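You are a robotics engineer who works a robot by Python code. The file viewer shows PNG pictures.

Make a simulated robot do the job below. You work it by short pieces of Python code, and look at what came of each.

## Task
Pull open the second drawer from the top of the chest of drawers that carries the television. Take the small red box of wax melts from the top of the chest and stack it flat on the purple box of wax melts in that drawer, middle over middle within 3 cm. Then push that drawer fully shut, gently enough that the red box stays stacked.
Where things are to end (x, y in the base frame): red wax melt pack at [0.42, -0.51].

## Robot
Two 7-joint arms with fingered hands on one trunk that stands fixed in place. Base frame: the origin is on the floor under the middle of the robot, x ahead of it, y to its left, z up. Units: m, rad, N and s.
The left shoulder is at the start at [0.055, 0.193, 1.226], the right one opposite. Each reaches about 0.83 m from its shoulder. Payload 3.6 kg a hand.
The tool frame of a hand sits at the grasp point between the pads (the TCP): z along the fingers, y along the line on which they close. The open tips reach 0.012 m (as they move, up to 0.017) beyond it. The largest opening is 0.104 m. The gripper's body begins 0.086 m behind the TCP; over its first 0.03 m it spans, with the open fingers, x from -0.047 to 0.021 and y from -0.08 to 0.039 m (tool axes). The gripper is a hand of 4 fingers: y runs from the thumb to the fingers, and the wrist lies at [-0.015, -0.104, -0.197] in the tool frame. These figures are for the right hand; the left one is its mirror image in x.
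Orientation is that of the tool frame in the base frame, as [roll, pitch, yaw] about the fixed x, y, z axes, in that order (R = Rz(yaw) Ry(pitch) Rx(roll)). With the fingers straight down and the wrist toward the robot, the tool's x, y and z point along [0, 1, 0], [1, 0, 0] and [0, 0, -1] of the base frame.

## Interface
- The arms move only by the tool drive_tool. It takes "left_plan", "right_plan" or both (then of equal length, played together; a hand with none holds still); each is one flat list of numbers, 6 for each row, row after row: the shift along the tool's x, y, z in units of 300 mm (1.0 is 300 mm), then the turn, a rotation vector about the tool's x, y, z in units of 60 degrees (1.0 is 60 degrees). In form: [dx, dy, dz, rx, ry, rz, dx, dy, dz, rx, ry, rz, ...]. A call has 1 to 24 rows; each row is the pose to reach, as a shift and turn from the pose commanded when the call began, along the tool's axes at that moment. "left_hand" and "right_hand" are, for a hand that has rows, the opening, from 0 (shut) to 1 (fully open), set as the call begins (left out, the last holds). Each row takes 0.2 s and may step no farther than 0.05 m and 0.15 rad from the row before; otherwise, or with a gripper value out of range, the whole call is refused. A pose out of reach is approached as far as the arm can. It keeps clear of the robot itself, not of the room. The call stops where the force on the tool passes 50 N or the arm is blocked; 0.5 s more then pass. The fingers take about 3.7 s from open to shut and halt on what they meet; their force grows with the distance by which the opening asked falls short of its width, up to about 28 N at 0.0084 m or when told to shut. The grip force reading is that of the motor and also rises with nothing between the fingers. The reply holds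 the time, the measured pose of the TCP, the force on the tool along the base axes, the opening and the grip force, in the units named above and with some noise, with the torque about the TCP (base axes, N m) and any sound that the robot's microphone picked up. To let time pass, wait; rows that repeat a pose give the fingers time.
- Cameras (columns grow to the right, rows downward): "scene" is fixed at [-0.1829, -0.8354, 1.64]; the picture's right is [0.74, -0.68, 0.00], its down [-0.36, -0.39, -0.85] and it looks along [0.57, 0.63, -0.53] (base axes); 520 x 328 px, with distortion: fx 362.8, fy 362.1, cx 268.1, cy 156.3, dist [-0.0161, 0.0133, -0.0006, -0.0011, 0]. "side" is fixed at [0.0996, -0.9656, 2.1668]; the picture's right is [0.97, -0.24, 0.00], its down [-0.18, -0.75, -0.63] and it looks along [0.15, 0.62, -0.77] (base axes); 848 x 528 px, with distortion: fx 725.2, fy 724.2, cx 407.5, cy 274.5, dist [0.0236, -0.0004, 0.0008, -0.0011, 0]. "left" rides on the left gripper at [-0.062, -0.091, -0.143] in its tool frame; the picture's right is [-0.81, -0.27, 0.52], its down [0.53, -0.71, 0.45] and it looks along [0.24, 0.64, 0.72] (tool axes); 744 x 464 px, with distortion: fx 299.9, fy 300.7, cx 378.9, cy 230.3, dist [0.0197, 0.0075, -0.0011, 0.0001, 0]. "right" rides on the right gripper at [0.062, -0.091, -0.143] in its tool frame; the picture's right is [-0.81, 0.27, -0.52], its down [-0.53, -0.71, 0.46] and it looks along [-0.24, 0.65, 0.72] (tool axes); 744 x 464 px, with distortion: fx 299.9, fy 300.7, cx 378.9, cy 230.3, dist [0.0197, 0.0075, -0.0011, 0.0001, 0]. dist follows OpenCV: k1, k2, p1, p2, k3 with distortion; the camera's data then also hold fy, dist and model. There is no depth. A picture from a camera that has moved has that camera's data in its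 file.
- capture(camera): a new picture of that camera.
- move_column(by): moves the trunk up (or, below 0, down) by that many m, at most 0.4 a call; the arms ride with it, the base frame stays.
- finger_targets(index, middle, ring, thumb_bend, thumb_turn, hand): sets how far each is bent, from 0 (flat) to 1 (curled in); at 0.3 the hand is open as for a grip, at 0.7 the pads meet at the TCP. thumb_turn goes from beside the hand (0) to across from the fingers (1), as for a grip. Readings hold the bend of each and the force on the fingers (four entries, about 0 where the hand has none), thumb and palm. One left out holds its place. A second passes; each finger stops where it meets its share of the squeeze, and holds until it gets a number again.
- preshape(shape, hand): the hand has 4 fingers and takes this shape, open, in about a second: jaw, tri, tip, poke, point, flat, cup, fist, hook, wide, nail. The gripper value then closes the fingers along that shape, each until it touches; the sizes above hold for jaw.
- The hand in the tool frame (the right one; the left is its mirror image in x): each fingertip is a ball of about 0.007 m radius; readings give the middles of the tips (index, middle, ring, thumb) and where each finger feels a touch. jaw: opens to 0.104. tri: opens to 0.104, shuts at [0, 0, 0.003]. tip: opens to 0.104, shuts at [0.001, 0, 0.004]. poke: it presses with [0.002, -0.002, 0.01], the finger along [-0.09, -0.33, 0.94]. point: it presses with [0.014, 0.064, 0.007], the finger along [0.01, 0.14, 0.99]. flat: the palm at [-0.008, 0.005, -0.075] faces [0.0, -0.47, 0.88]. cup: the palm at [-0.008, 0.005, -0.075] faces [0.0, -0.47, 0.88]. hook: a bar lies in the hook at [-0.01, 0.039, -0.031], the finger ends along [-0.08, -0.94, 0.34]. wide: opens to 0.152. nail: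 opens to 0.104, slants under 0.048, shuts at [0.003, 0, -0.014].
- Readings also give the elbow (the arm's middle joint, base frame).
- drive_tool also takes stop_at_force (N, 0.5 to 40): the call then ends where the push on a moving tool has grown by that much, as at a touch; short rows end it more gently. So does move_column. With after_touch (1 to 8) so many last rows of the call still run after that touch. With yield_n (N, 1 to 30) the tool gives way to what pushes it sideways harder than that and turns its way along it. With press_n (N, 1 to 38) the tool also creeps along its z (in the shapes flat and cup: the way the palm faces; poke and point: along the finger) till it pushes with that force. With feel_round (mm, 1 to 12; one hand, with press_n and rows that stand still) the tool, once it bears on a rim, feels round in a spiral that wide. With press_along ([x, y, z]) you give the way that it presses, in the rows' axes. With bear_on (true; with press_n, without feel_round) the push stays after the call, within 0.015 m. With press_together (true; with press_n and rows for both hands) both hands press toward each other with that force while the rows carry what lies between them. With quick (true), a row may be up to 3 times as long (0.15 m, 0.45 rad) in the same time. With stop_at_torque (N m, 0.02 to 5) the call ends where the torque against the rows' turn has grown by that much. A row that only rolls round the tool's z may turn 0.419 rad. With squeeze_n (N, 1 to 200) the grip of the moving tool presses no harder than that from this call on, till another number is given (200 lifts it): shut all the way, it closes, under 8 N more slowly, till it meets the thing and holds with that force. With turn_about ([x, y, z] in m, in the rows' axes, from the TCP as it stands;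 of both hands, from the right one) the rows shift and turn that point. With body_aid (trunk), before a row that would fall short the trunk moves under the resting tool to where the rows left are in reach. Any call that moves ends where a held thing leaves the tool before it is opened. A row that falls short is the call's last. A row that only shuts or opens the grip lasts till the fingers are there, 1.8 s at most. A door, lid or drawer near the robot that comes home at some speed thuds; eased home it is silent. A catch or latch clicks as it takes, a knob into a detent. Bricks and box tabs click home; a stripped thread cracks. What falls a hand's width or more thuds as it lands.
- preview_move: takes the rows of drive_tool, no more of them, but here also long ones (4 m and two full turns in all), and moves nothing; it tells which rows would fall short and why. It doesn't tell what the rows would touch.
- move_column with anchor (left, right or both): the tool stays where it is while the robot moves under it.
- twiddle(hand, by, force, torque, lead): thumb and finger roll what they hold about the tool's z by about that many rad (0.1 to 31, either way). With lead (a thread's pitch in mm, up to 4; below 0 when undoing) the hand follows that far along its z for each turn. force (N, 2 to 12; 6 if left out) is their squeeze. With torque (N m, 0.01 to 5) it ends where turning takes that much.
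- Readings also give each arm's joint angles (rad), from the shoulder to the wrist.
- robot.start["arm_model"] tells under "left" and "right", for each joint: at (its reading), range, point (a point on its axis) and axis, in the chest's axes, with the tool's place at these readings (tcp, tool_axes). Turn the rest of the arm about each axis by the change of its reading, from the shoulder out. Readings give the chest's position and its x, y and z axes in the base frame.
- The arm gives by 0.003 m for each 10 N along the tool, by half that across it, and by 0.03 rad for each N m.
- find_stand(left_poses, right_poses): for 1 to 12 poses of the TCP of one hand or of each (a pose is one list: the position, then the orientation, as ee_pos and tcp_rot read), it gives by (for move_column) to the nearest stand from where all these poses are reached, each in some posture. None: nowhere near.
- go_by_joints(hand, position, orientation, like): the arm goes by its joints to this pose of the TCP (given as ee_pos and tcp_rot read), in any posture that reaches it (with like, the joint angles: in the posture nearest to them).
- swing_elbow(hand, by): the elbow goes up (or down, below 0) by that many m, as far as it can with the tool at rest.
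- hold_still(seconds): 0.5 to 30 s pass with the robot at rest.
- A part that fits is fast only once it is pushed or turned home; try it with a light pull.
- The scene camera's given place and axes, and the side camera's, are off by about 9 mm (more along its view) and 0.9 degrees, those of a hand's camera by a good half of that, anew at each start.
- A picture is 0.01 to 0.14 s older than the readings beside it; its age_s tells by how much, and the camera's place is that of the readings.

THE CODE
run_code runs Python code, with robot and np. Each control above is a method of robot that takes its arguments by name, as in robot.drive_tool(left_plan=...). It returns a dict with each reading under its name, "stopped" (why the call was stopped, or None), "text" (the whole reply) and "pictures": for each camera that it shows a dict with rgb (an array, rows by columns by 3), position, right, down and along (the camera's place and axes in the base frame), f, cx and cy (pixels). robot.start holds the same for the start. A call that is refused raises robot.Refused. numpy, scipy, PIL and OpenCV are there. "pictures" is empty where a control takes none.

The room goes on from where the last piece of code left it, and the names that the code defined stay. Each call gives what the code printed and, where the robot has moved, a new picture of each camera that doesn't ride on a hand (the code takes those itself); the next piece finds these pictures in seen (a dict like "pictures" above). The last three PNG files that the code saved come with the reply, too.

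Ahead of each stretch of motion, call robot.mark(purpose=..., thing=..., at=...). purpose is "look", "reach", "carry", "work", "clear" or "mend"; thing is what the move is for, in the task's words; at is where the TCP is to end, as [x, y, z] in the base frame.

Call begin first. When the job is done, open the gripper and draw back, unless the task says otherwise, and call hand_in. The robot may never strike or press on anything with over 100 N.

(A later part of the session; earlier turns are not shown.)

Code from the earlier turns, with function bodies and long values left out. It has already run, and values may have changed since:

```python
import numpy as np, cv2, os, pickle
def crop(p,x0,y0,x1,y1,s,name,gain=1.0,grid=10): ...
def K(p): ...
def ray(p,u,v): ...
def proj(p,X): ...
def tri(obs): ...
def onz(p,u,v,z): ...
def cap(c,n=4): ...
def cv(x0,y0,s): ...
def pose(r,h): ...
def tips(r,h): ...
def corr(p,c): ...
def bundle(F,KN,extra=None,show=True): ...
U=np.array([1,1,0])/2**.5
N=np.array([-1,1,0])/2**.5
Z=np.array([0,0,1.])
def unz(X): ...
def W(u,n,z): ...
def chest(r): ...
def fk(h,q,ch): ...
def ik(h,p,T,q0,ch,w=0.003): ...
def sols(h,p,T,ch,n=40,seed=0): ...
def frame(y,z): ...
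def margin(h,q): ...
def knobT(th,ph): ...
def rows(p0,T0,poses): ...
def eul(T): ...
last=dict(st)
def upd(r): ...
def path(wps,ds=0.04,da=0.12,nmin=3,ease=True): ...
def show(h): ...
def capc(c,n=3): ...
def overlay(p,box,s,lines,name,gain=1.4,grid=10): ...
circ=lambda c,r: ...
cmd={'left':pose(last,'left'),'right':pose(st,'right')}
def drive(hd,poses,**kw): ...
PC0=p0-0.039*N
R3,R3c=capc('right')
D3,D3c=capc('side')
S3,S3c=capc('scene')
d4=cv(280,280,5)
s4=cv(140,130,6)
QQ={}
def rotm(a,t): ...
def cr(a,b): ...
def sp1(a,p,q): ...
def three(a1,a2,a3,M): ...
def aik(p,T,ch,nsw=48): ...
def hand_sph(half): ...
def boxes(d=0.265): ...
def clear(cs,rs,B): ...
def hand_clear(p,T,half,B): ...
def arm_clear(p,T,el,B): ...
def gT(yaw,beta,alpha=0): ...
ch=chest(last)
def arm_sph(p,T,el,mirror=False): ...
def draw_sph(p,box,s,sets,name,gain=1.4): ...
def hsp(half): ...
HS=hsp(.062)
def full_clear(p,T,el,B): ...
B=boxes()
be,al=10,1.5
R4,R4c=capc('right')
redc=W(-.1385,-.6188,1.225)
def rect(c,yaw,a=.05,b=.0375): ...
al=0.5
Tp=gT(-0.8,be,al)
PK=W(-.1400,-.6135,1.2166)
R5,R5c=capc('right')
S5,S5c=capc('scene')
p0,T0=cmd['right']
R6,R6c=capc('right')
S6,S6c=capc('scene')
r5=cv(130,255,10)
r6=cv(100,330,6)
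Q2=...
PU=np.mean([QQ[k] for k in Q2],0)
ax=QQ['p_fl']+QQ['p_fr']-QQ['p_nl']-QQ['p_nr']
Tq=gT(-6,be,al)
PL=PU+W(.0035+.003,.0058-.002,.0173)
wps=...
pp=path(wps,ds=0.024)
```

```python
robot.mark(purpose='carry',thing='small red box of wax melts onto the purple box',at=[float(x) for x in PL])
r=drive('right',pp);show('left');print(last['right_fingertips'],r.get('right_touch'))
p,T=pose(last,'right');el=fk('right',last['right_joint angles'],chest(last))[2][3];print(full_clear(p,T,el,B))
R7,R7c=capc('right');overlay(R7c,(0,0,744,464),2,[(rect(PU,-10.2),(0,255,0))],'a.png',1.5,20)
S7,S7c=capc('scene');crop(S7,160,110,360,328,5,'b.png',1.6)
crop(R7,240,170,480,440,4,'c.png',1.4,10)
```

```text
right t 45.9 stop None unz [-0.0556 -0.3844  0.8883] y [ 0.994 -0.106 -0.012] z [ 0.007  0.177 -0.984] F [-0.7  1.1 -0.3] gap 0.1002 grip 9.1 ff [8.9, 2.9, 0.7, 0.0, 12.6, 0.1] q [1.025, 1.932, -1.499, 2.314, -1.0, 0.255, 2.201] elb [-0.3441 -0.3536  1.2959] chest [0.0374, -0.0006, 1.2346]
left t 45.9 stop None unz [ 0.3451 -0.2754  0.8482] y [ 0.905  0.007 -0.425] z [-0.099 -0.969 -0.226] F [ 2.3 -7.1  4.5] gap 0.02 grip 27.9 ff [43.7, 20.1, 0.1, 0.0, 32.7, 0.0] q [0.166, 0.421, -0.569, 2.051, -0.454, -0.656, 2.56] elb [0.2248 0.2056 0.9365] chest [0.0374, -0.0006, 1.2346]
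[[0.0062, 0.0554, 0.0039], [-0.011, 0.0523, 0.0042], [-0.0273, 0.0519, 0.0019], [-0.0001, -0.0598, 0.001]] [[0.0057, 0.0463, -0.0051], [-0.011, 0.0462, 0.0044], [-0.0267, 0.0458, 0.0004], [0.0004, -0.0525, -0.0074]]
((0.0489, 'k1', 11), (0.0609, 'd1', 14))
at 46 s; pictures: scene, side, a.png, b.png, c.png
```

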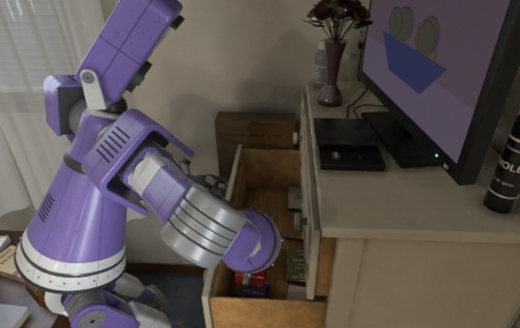

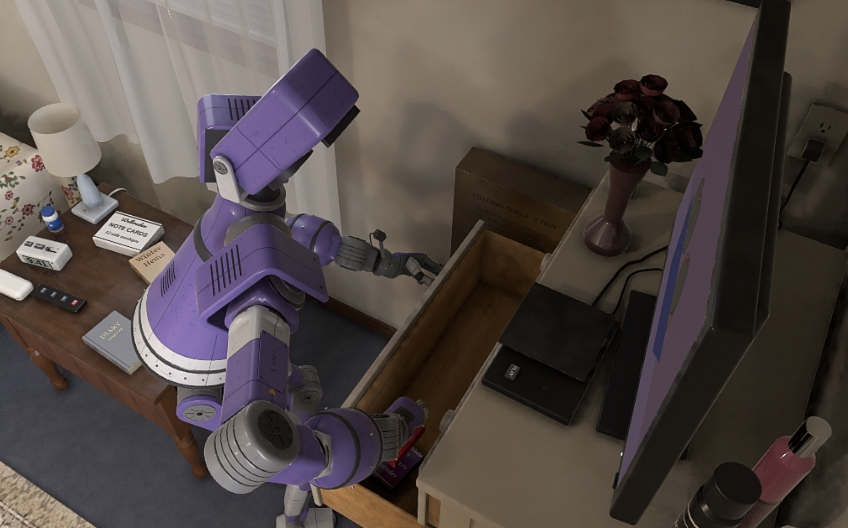

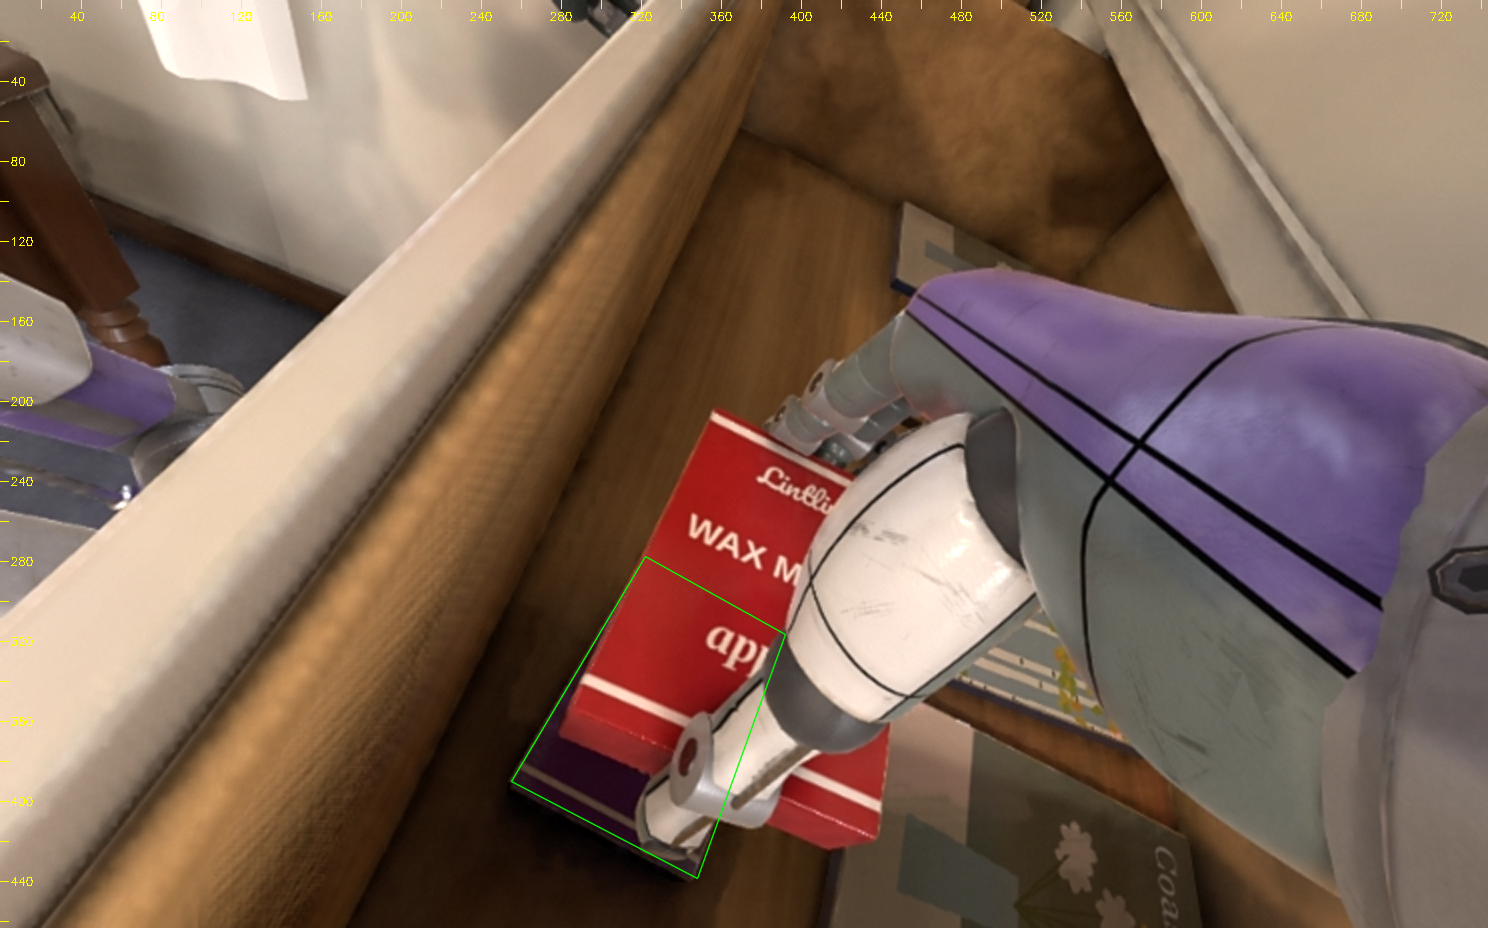

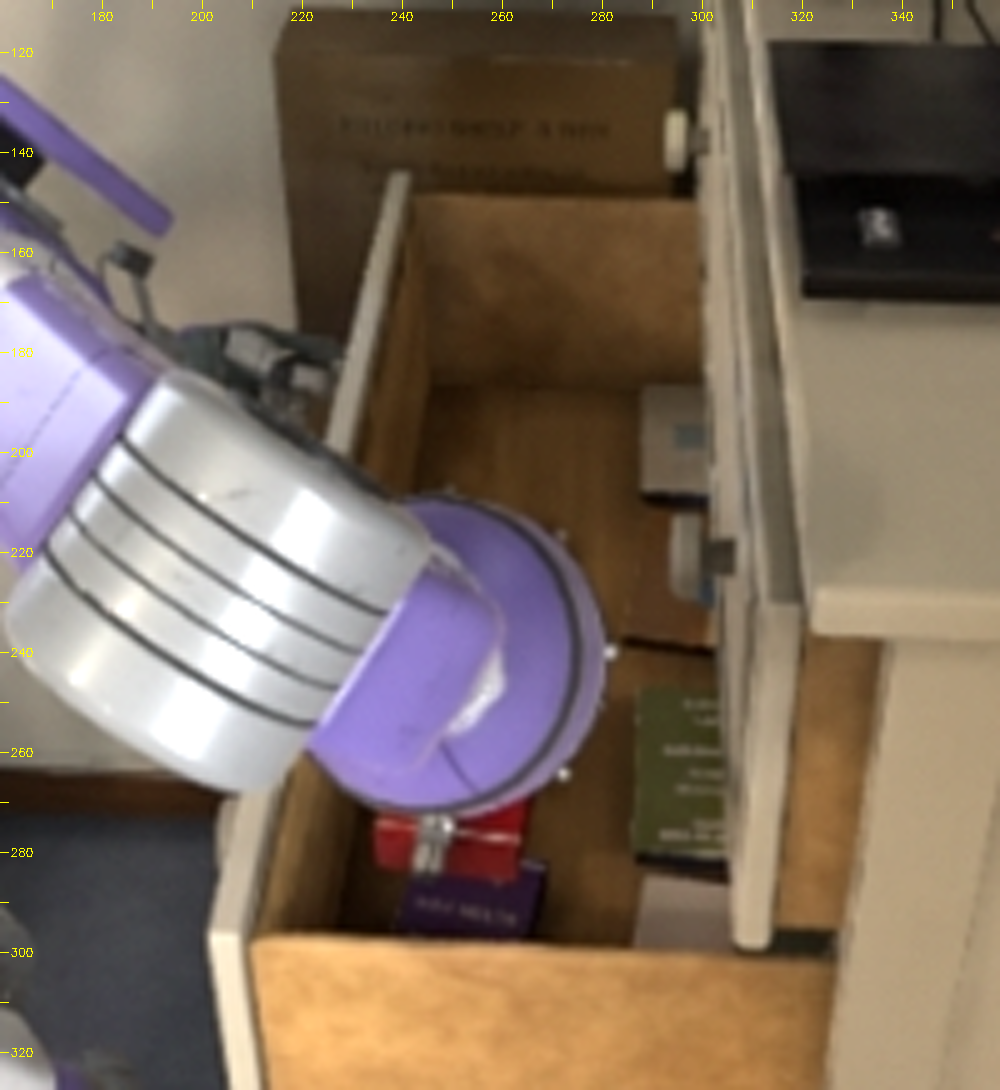

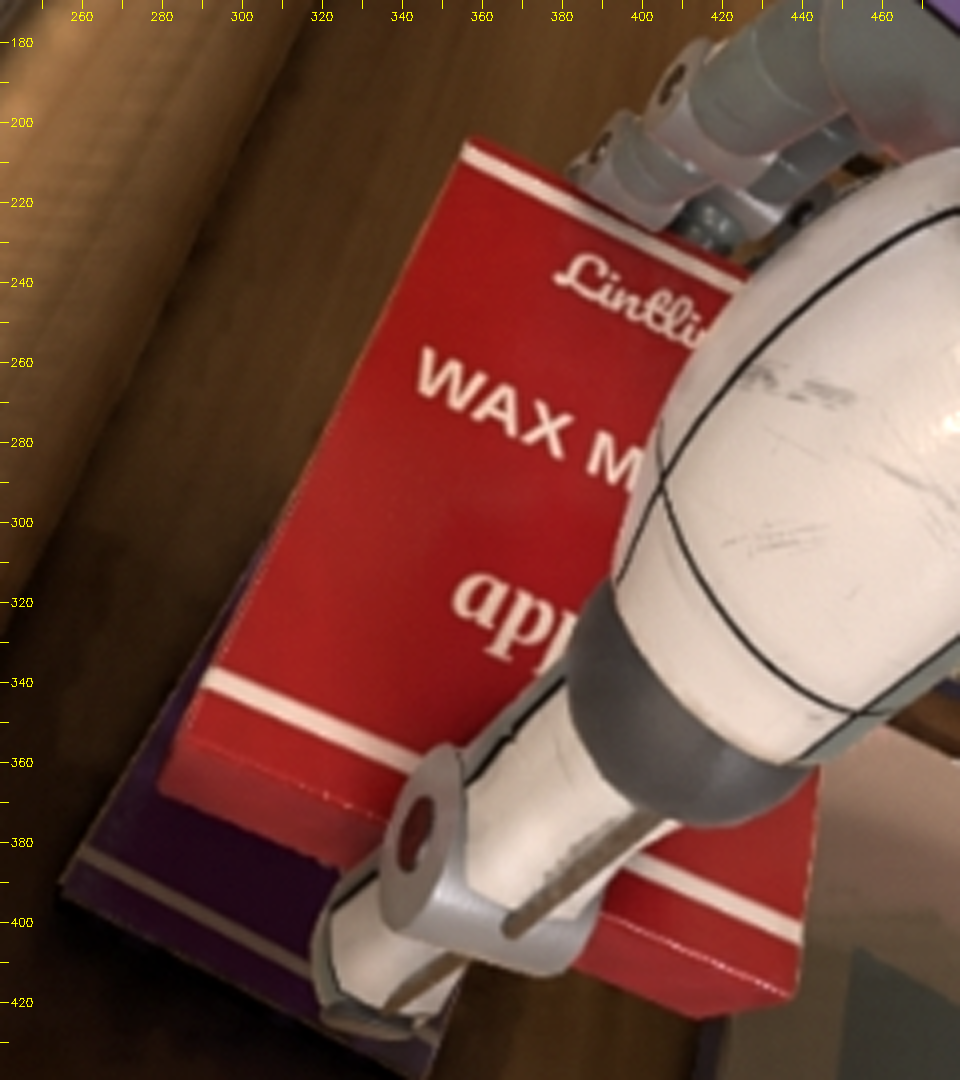

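```python
pp=[(PL+z*Z,Tq) for z in(.08,.065,.05,.035,.022,.012,.007,.004,.002,0,-.002,-.004)]
print(robot.preview_move(right_plan=rows(*cmd['right'],pp))['text'])
r=drive('right',pp,stop_at_force=2.8);print(last['right_fingertips'],r.get('right_touch'),r['right_wrist_torque'])
p,T=pose(last,'right');el=fk('right',last['right_joint angles'],chest(last))[2][3];print(full_clear(p,T,el,B))
R8,R8c=capc('right');overlay(R8c,(0,0,744,464),2,[(rect(PU,-10.2),(0,255,0))],'a.png',1.5,20)
D8,D8c=capc('side');crop(D8,300,380,460,528,7,'b.png',2.0)
crop(R8,240,170,480,464,4,'c.png',1.8,10)
```

```text
every row is in reach
right fingertips at the last pose, as now bent (base frame): [[0.272, -0.273, 0.792], [0.28, -0.288, 0.789], [0.29, -0.301, 0.789], [0.187, -0.351, 0.795]]
right t 51.0 stop stopped in row 12 (right hand): the force on the tool changed by as much as was asked; the commanded pose now lies on the row's line, as far along as the tool got unz [-0.0559 -0.3859  0.7981] y [ 0.994 -0.106 -0.01 ] z [ 0.008  0.176 -0.984] F [ 0.7  0.6 -0.6] gap 0.101 grip 8.7 ff [8.3, 3.0, 1.3, 0.0, 12.5, 0.0] q [1.138, 1.684, -1.792, 2.1, -0.785, 0.122, 1.866] elb [-0.325  -0.3919  1.225 ] chest [0.0361, 0.0002, 1.234]
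[[0.0062, 0.0554, 0.0039], [-0.0109, 0.0522, 0.0056], [-0.0273, 0.0522, -0.0002], [-0.0001, -0.0598, 0.001]] [[0.0062, 0.0454, -0.005], [-0.0111, 0.046, 0.0037], [-0.0264, 0.0458, 0.0003], [-0.0001, -0.0538, -0.008]] [0.04, 0.03, -0.02]
((0.0168, 'panel', 0), (0.0185, 'swall', 5))
at 51 s; pictures: scene, side, a.png, b.png, c.png
```

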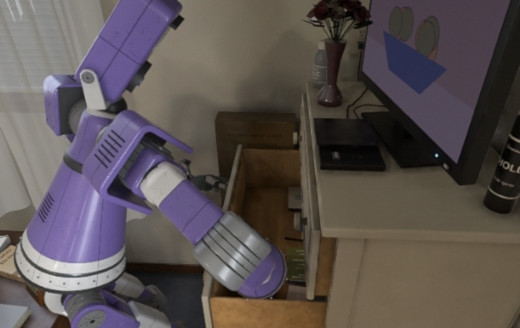

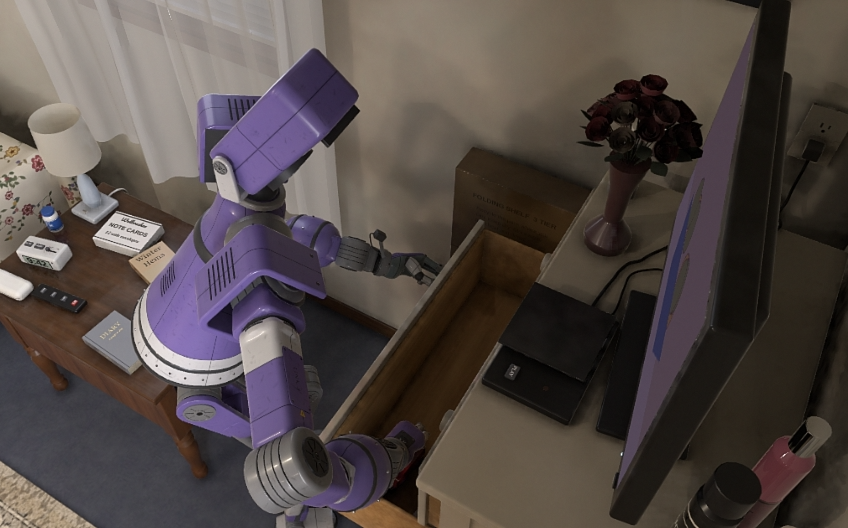

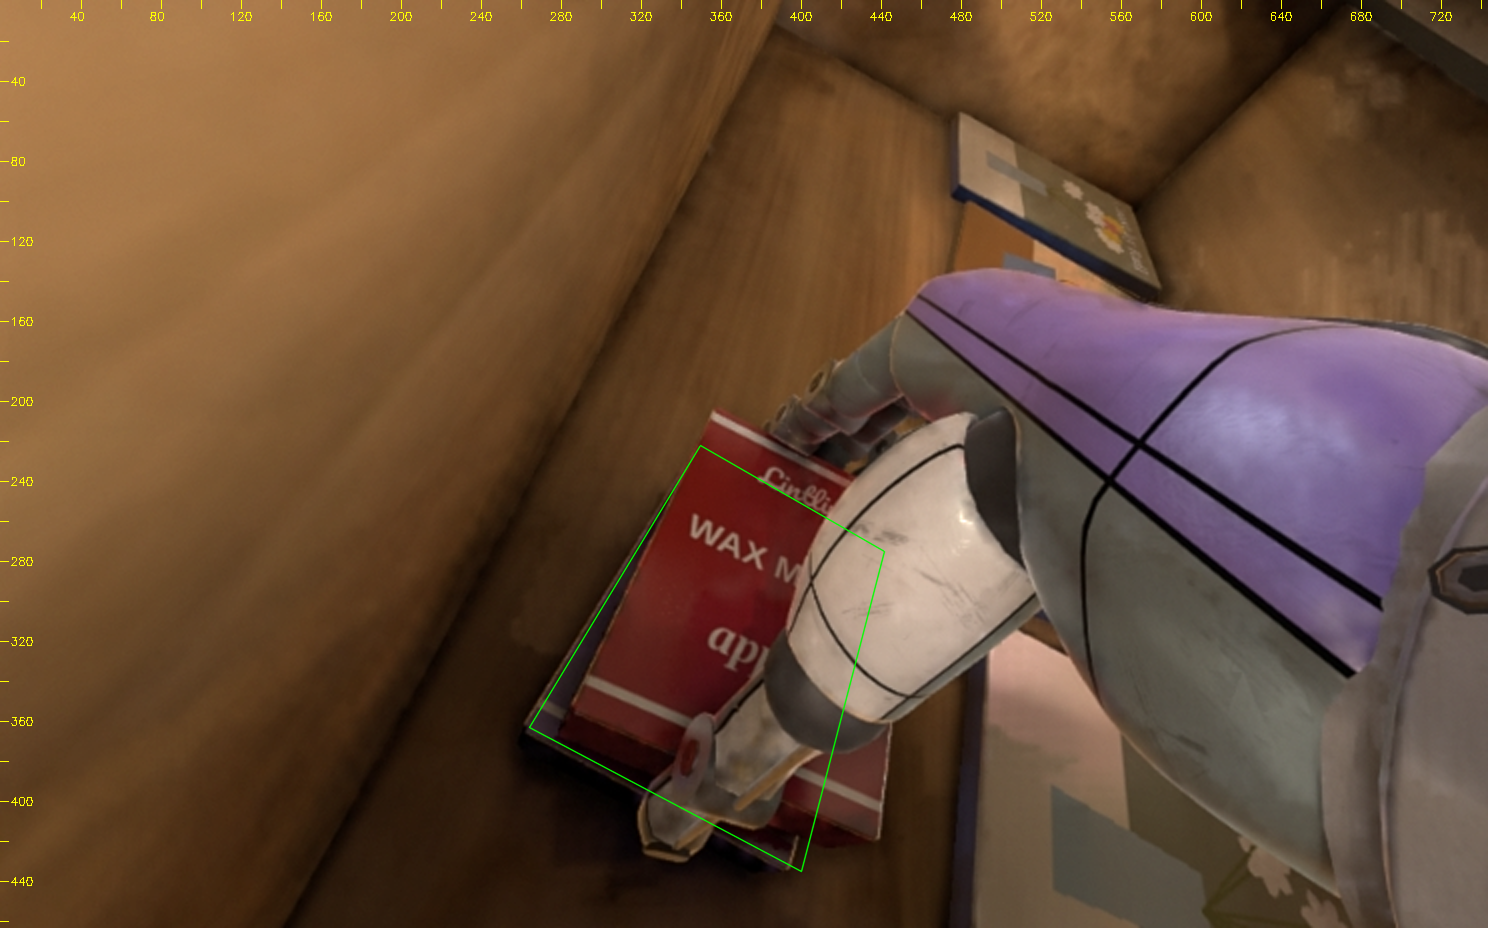

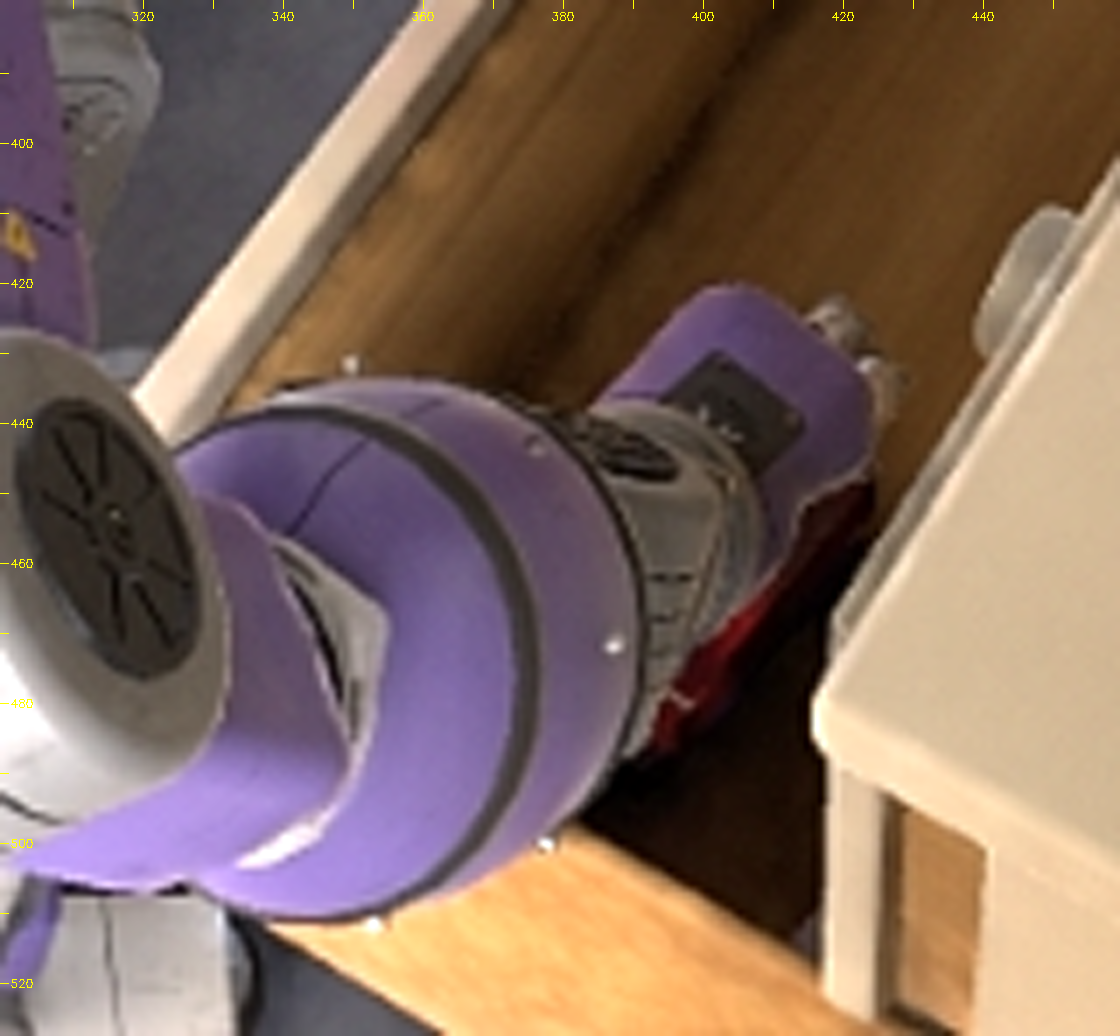

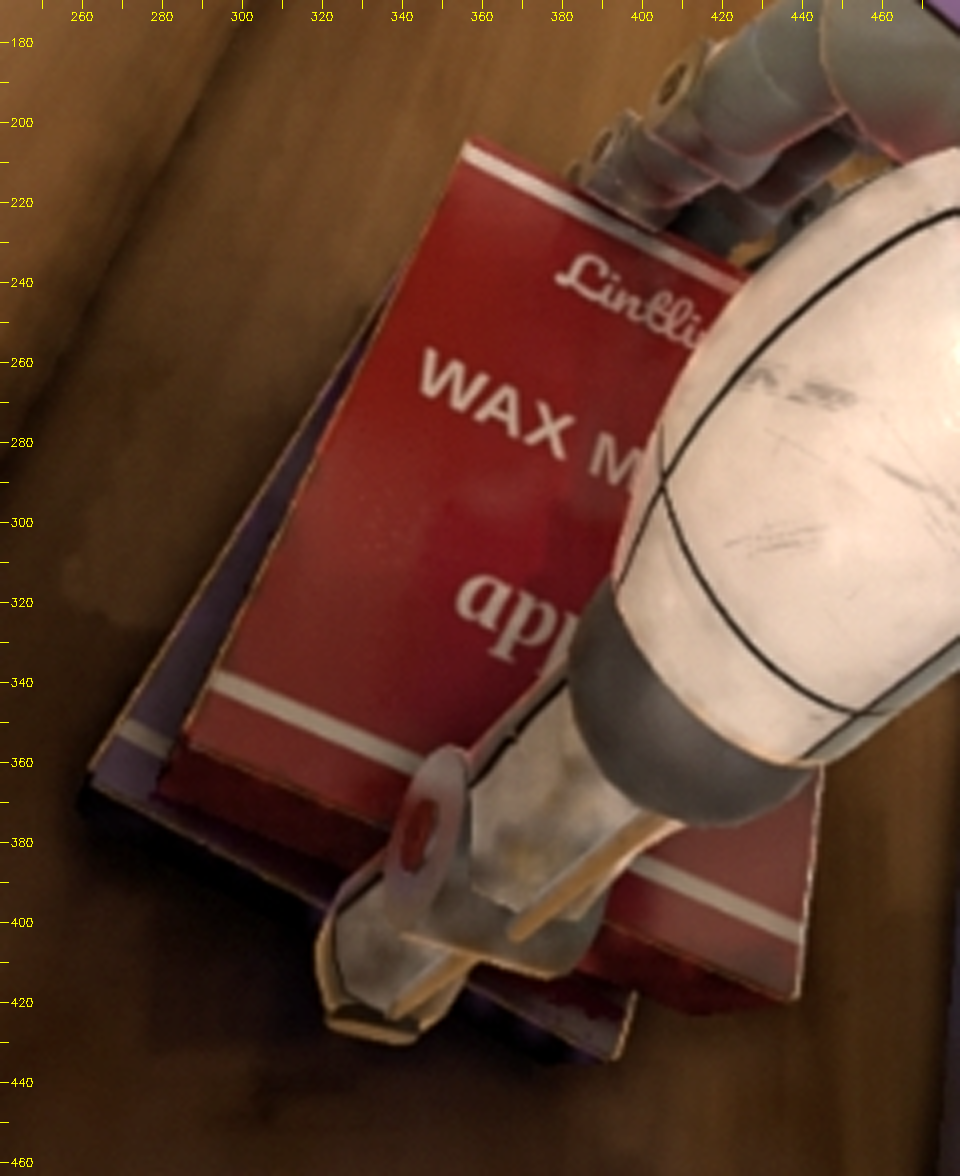

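```python
OUT=W(-.21,-.37,1.10)
p0,T0=cmd['right']
pp=path([(p0,T0),(p0+.08*Z,T0),(W(-.08,-.392,.98),gT(-3,be,al)),(W(-.135,-.39,1.06),gT(0,be,al)),(OUT,gT(0,be,al))],ds=0.03)
pv=robot.preview_move(right_plan=rows(p0,T0,pp))['text'];print(len(pp),pv)
print(min(clear(p+HS[0]@T.T,HS[1],B) for p,T in pp))
robot.mark(purpose='clear',thing='small red box of wax melts',at=[float(x) for x in OUT])
r=upd(robot.drive_tool(right_plan=[0.]*6,right_hand=0.80));show('right')
if pv.startswith('every') and max(last['right_finger forces'])<0.6:
    r=drive('right',pp)
show('left')
R9,R9c=capc('right');overlay(R9c,(0,0,744,464),2,[(rect(PU,-10.2),(0,255,0))],'a.png',1.5,20)
D9,D9c=capc('side');crop(D9,340,410,450,510,10,'b.png',2.0)
uv=proj(R9c,PU)[0].astype(int);print(uv);crop(R9,uv[0]-60,uv[1]-65,uv[0]+60,uv[1]+50,9,'c.png',2.0)
```

```text
13 every row is in reach
right fingertips at the last pose, as now bent (base frame): [[0.147, -0.367, 1.095], [0.156, -0.381, 1.091], [0.168, -0.393, 1.094], [0.07, -0.453, 1.098]]
(0.0234, 'panel', 0)
right t 52.5 stop None unz [-0.0565 -0.386   0.798 ] y [ 0.994 -0.106 -0.012] z [ 0.006  0.176 -0.984] F [-0.   0.6 -0.6] gap 0.1216 grip 0.1 ff [0.1, 0.0, 0.0, 0.1, 0.0, 0.1] q [1.134, 1.684, -1.791, 2.098, -0.789, 0.122, 1.868] elb [-0.3237 -0.3903  1.2276] chest [0.036, 0.0002, 1.2341]
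right t 55.6 stop None unz [-0.2103 -0.3724  1.0984] y [ 1.     0.004 -0.006] z [-0.007  0.172 -0.985] F [ 0.6  0.1 -0.3] gap 0.1199 grip 0.0 ff [0.0, 0.0, 0.1, 0.1, 0.1, 0.0] q [1.751, 2.56, -1.333, 2.166, -0.707, 1.456, 1.998] elb [-0.406  -0.1461  1.2847] chest [0.036, 0.0004, 1.234]
left t 55.6 stop None unz [ 0.3454 -0.2756  0.8483] y [ 0.902  0.015 -0.43 ] z [-0.089 -0.971 -0.22 ] F [ 0.3 -0.1  2.1] gap 0.0204 grip 27.7 ff [46.1, 19.0, 0.0, 0.0, 31.4, 0.0] q [0.162, 0.408, -0.564, 2.049, -0.461, -0.658, 2.564] elb [0.2225 0.206  0.9326] chest [0.036, 0.0004, 1.234]
[341 291]
at 56 s; pictures: scene, side, a.png, b.png, c.png
```

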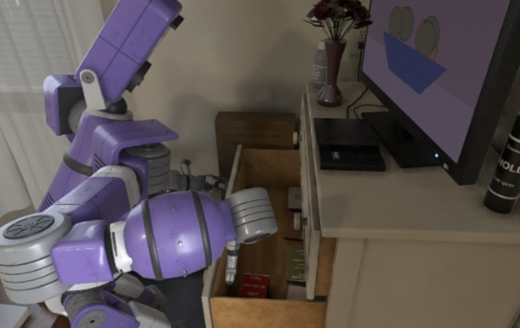

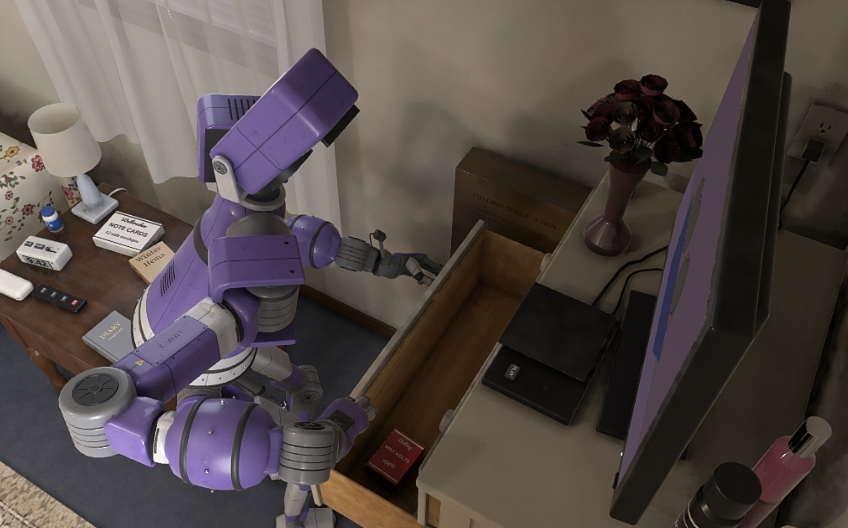

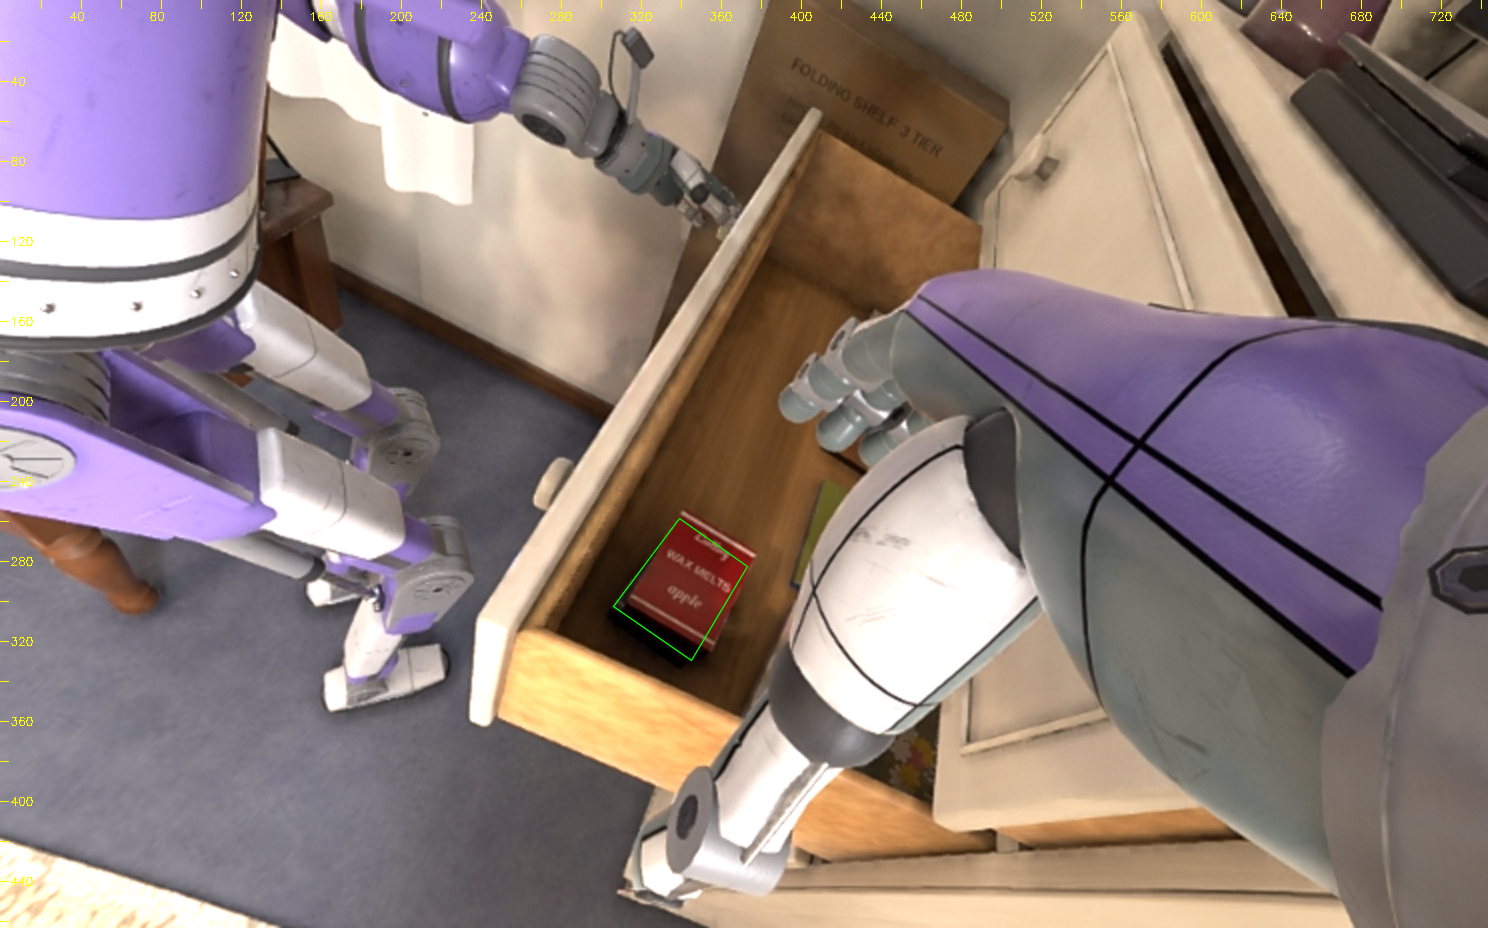

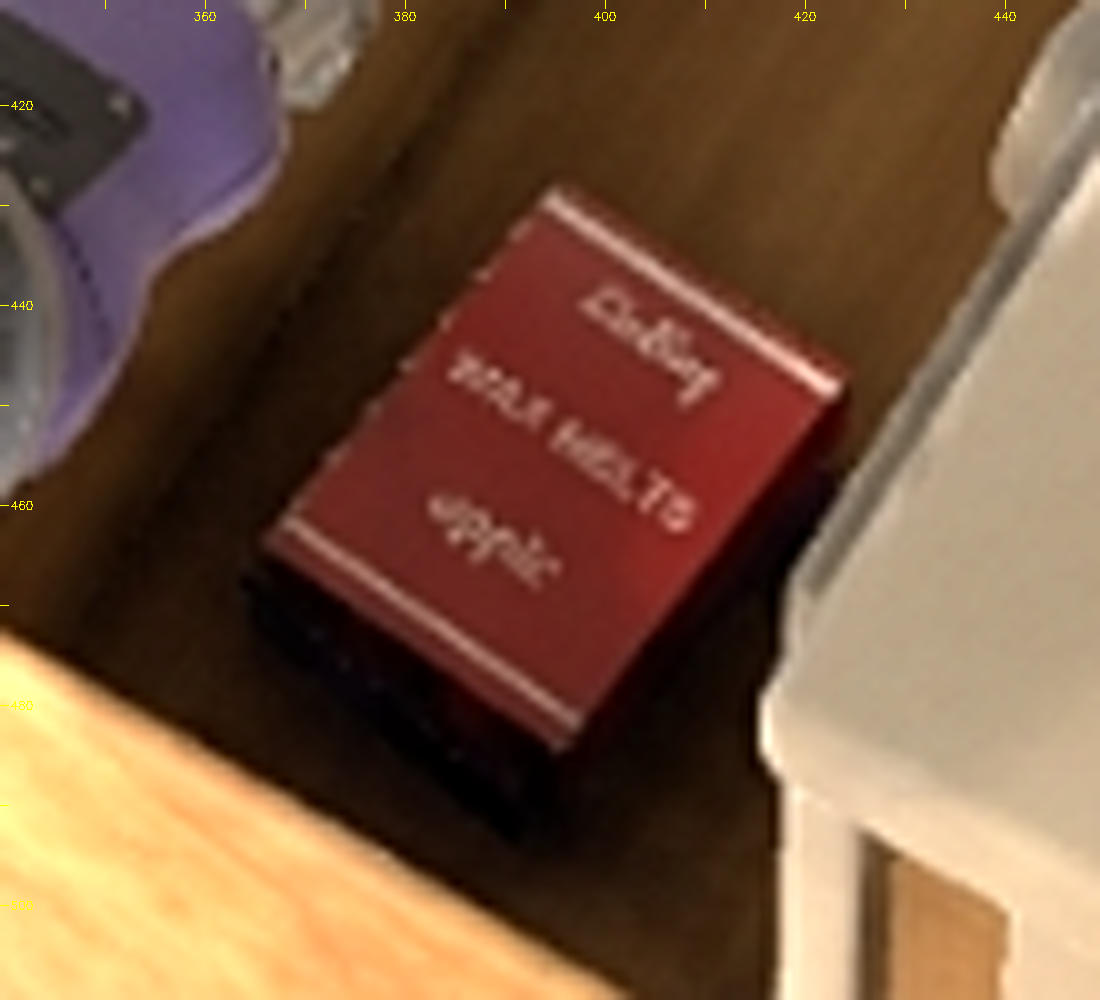

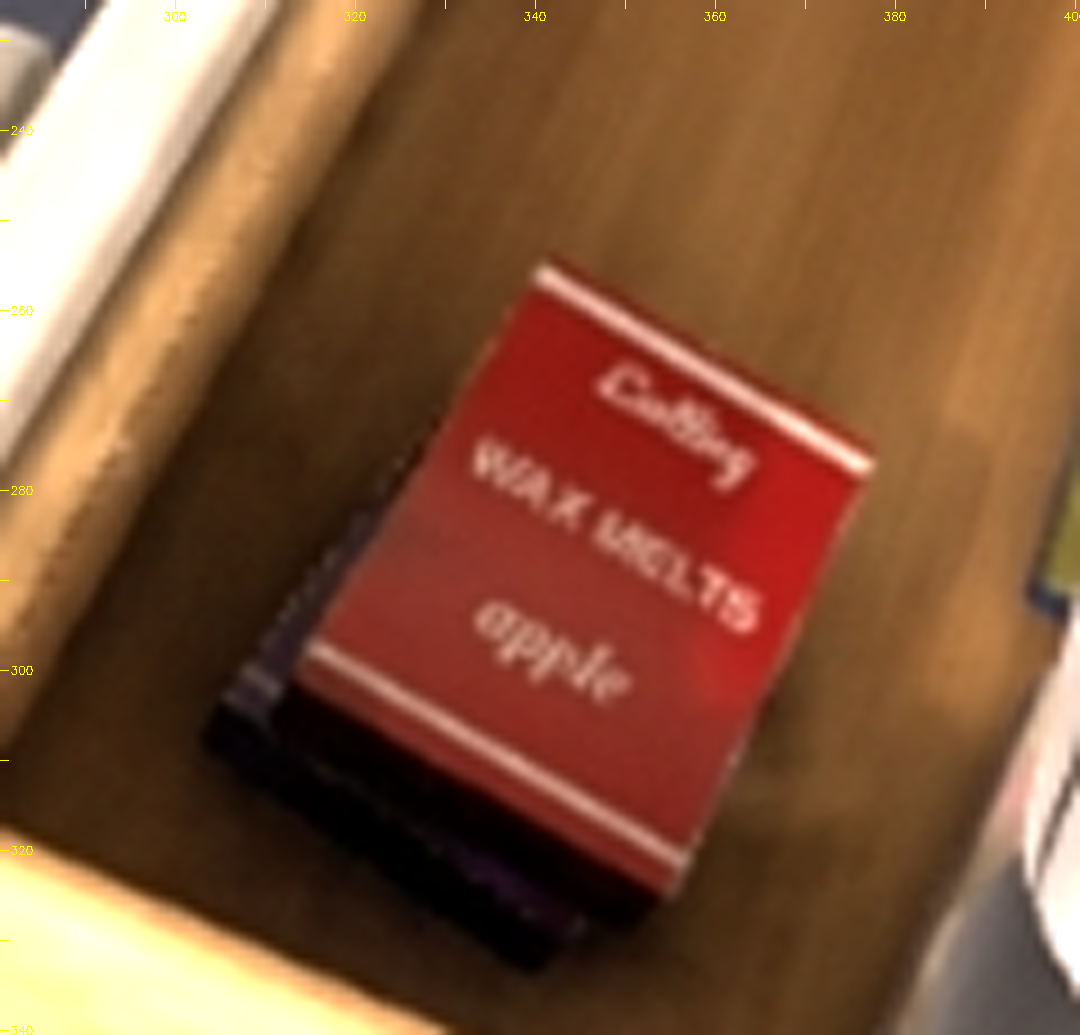

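```python
d5=cv(340,410,10);r7=cv(uv[0]-60,uv[1]-65,9)
RR=[tri(o)[0] for o in([(D9c,*d5(545,198)),(R9c,*r7(537,270))],[(D9c,*d5(840,390)),(R9c,*r7(873,468))],[(D9c,*d5(283,522)),(R9c,*r7(308,647))],[(D9c,*d5(579,725)),(R9c,*r7(686,864))])]
RC=np.mean(RR,0);print([unz(x) for x in RR],'offset',unz(RC-PU),'shut at',RC-.266*N)
p0,T0=cmd['left']
pp=path([(p0,T0),(PC0+0.025*N,T0)],ds=0.012)
pp2=[(PC0+x*N,T0) for x in(.021,.017,.013,.010,.007,.005,.003,.001,-.001,-.003,-.005,-.007,-.009,-.011)]
pv=robot.preview_move(left_plan=rows(p0,T0,pp[::2]+[pp[-1],pp2[-1]]))['text'];print(len(pp),pv)
if pv.startswith('every') and np.linalg.norm((RC-PU)[:2])<.015:
    robot.mark(purpose='work',thing='second drawer from the top: push it shut gently',at=[float(x) for x in PC0])
    r=drive('left',pp)
    if not r['stopped'] and np.linalg.norm(last['left_contact_force'])<20:
        r=drive('left',pp2,stop_at_force=12);print(r['text'])
La,Lac=capc('left');crop(La,0,0,744,464,2,'a.png',1.4,20)
Sa,Sac=capc('scene');crop(Sa,270,200,370,328,8,'b.png',1.5)
Ra,Rac=capc('right');crop(Ra,0,0,744,464,2,'c.png',1.4,20)
```

```text
[array([-0.0141, -0.3601,  0.8055]), array([-0.0213, -0.4345,  0.8072]), array([-0.1023, -0.3524,  0.8071]), array([-0.1095, -0.426 ,  0.8092])] offset [ 0.0009 -0.003   0.0253] shut at [ 0.4225 -0.5099  0.8072]
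21 every row is in reach
left fingertips at the last pose, as now bent (base frame): [[0.652, -0.14, 0.854], [0.647, -0.139, 0.837], [0.583, -0.103, 0.848], [0.629, -0.159, 0.859]]
left t 60.1 stop None unz [ 0.3461 -0.5153  0.848 ] y [ 0.9    0.025 -0.435] z [-0.084 -0.97  -0.228] F [-4.9  9.2 -4.1] gap 0.0214 grip 28.0 ff [48.3, 18.0, 0.0, 0.0, 30.1, 0.0] q [0.831, -0.045, -0.831, 1.23, -0.534, -0.709, 2.766] elb [ 0.258  -0.0348  0.9558] chest [0.0368, 0.0014, 1.2345]
left t 63.7 stop stopped in row 14 (left hand): the force on the tool changed by as much as was asked; the commanded pose now lies on the row's line, as far along as the tool got unz [ 0.3472 -0.545   0.848 ] y [ 0.901  0.029 -0.434] z [-0.077 -0.971 -0.226] F [-2.3  4.9  4.3] gap 0.0205 grip 28.1 ff [37.7, 11.9, 0.0, 0.0, 32.9, 0.0] q [1.028, -0.056, -1.066, 1.045, -0.492, -0.738, 3.03] elb [ 0.2855 -0.0709  0.9877] chest [0.0365, 0.0015, 1.234]
t: 63.7
left_ee_pos: [0.6309, -0.1399, 0.848]
left_tcp_rot: [-2.051, 1.06, -2.862]
left_contact_force: [-5.1, 1.8, 4.3]
left_wrist_torque: [-0.06, -0.04, 0.16]
left_finger_gap: 0.0205
left_grasp_force: 28.1
left_shape: tri
left_bend: [0.69, 0.63, 1.0, 0.62, 1.0]
left_finger forces: [37.7, 11.9, 0.0, 0.0, 32.9, 0.0]
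left_fingertips: [[-0.0068, 0.0127, 0.0016], [0.0075, 0.0171, 0.003], [0.0259, -0.004, -0.0654], [0.0002, -0.0172, 0.0024]]
left_touch: [[-0.009, 0.0129, 0.0031], [0.009, 0.0178, -0.0025], -, [0.0011, -0.0176, -0.0056]]
left_joint angles: [1.028, -0.056, -1.066, 1.045, -0.492, -0.738, 3.03]
left_elbow: [0.252, 0.1518, 0.9877]
right_ee_pos: [0.112, -0.4125, 1.0979]
right_tcp_rot: [-3.133, -0.174, 2.359]
right_contact_force: [-0.2, 0.9, 0.1]
right_wrist_torque: [-0.01, 0.0, -0.04]
right_finger_gap: 0.1199
right_grasp_force: 0.0
right_shape: wide
right_bend: [0.26, 0.26, 0.24, 0.02, 0.98]
right_finger forces: [0.1, 0.0, 0.0, 0.0, 0.1, 0.0]
right_fingertips: [[0.0054, 0.0669, -0.0025], [-0.0115, 0.0672, -0.0011], [-0.0277, 0.0678, -0.0053], [0.0002, -0.0687, -0.0032]]
right_joint angles: [1.747, 2.559, -1.332, 2.168, -0.707, 1.454, 2.0]
right_elbow: [-0.1815, -0.3877, 1.2852]
left joints allow a turn about the tool's z of: [0.349, -1.92]
trunk travel left (down, up): [-0.455, 0.081]
chest position: [0.0365, 0.0015, 1.234]
chest axes: [[0.9238, -0.0001, -0.3829], [0.0, 1.0, -0.0004], [0.3829, 0.0003, 0.9238]]
heard: thud
stopped in row 14 (left hand): the force on the tool changed by as much as was asked; the commanded pose now lies on the row's line, as far along as the tool got
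at 64 s; pictures: scene, side, a.png, b.png, c.png
```

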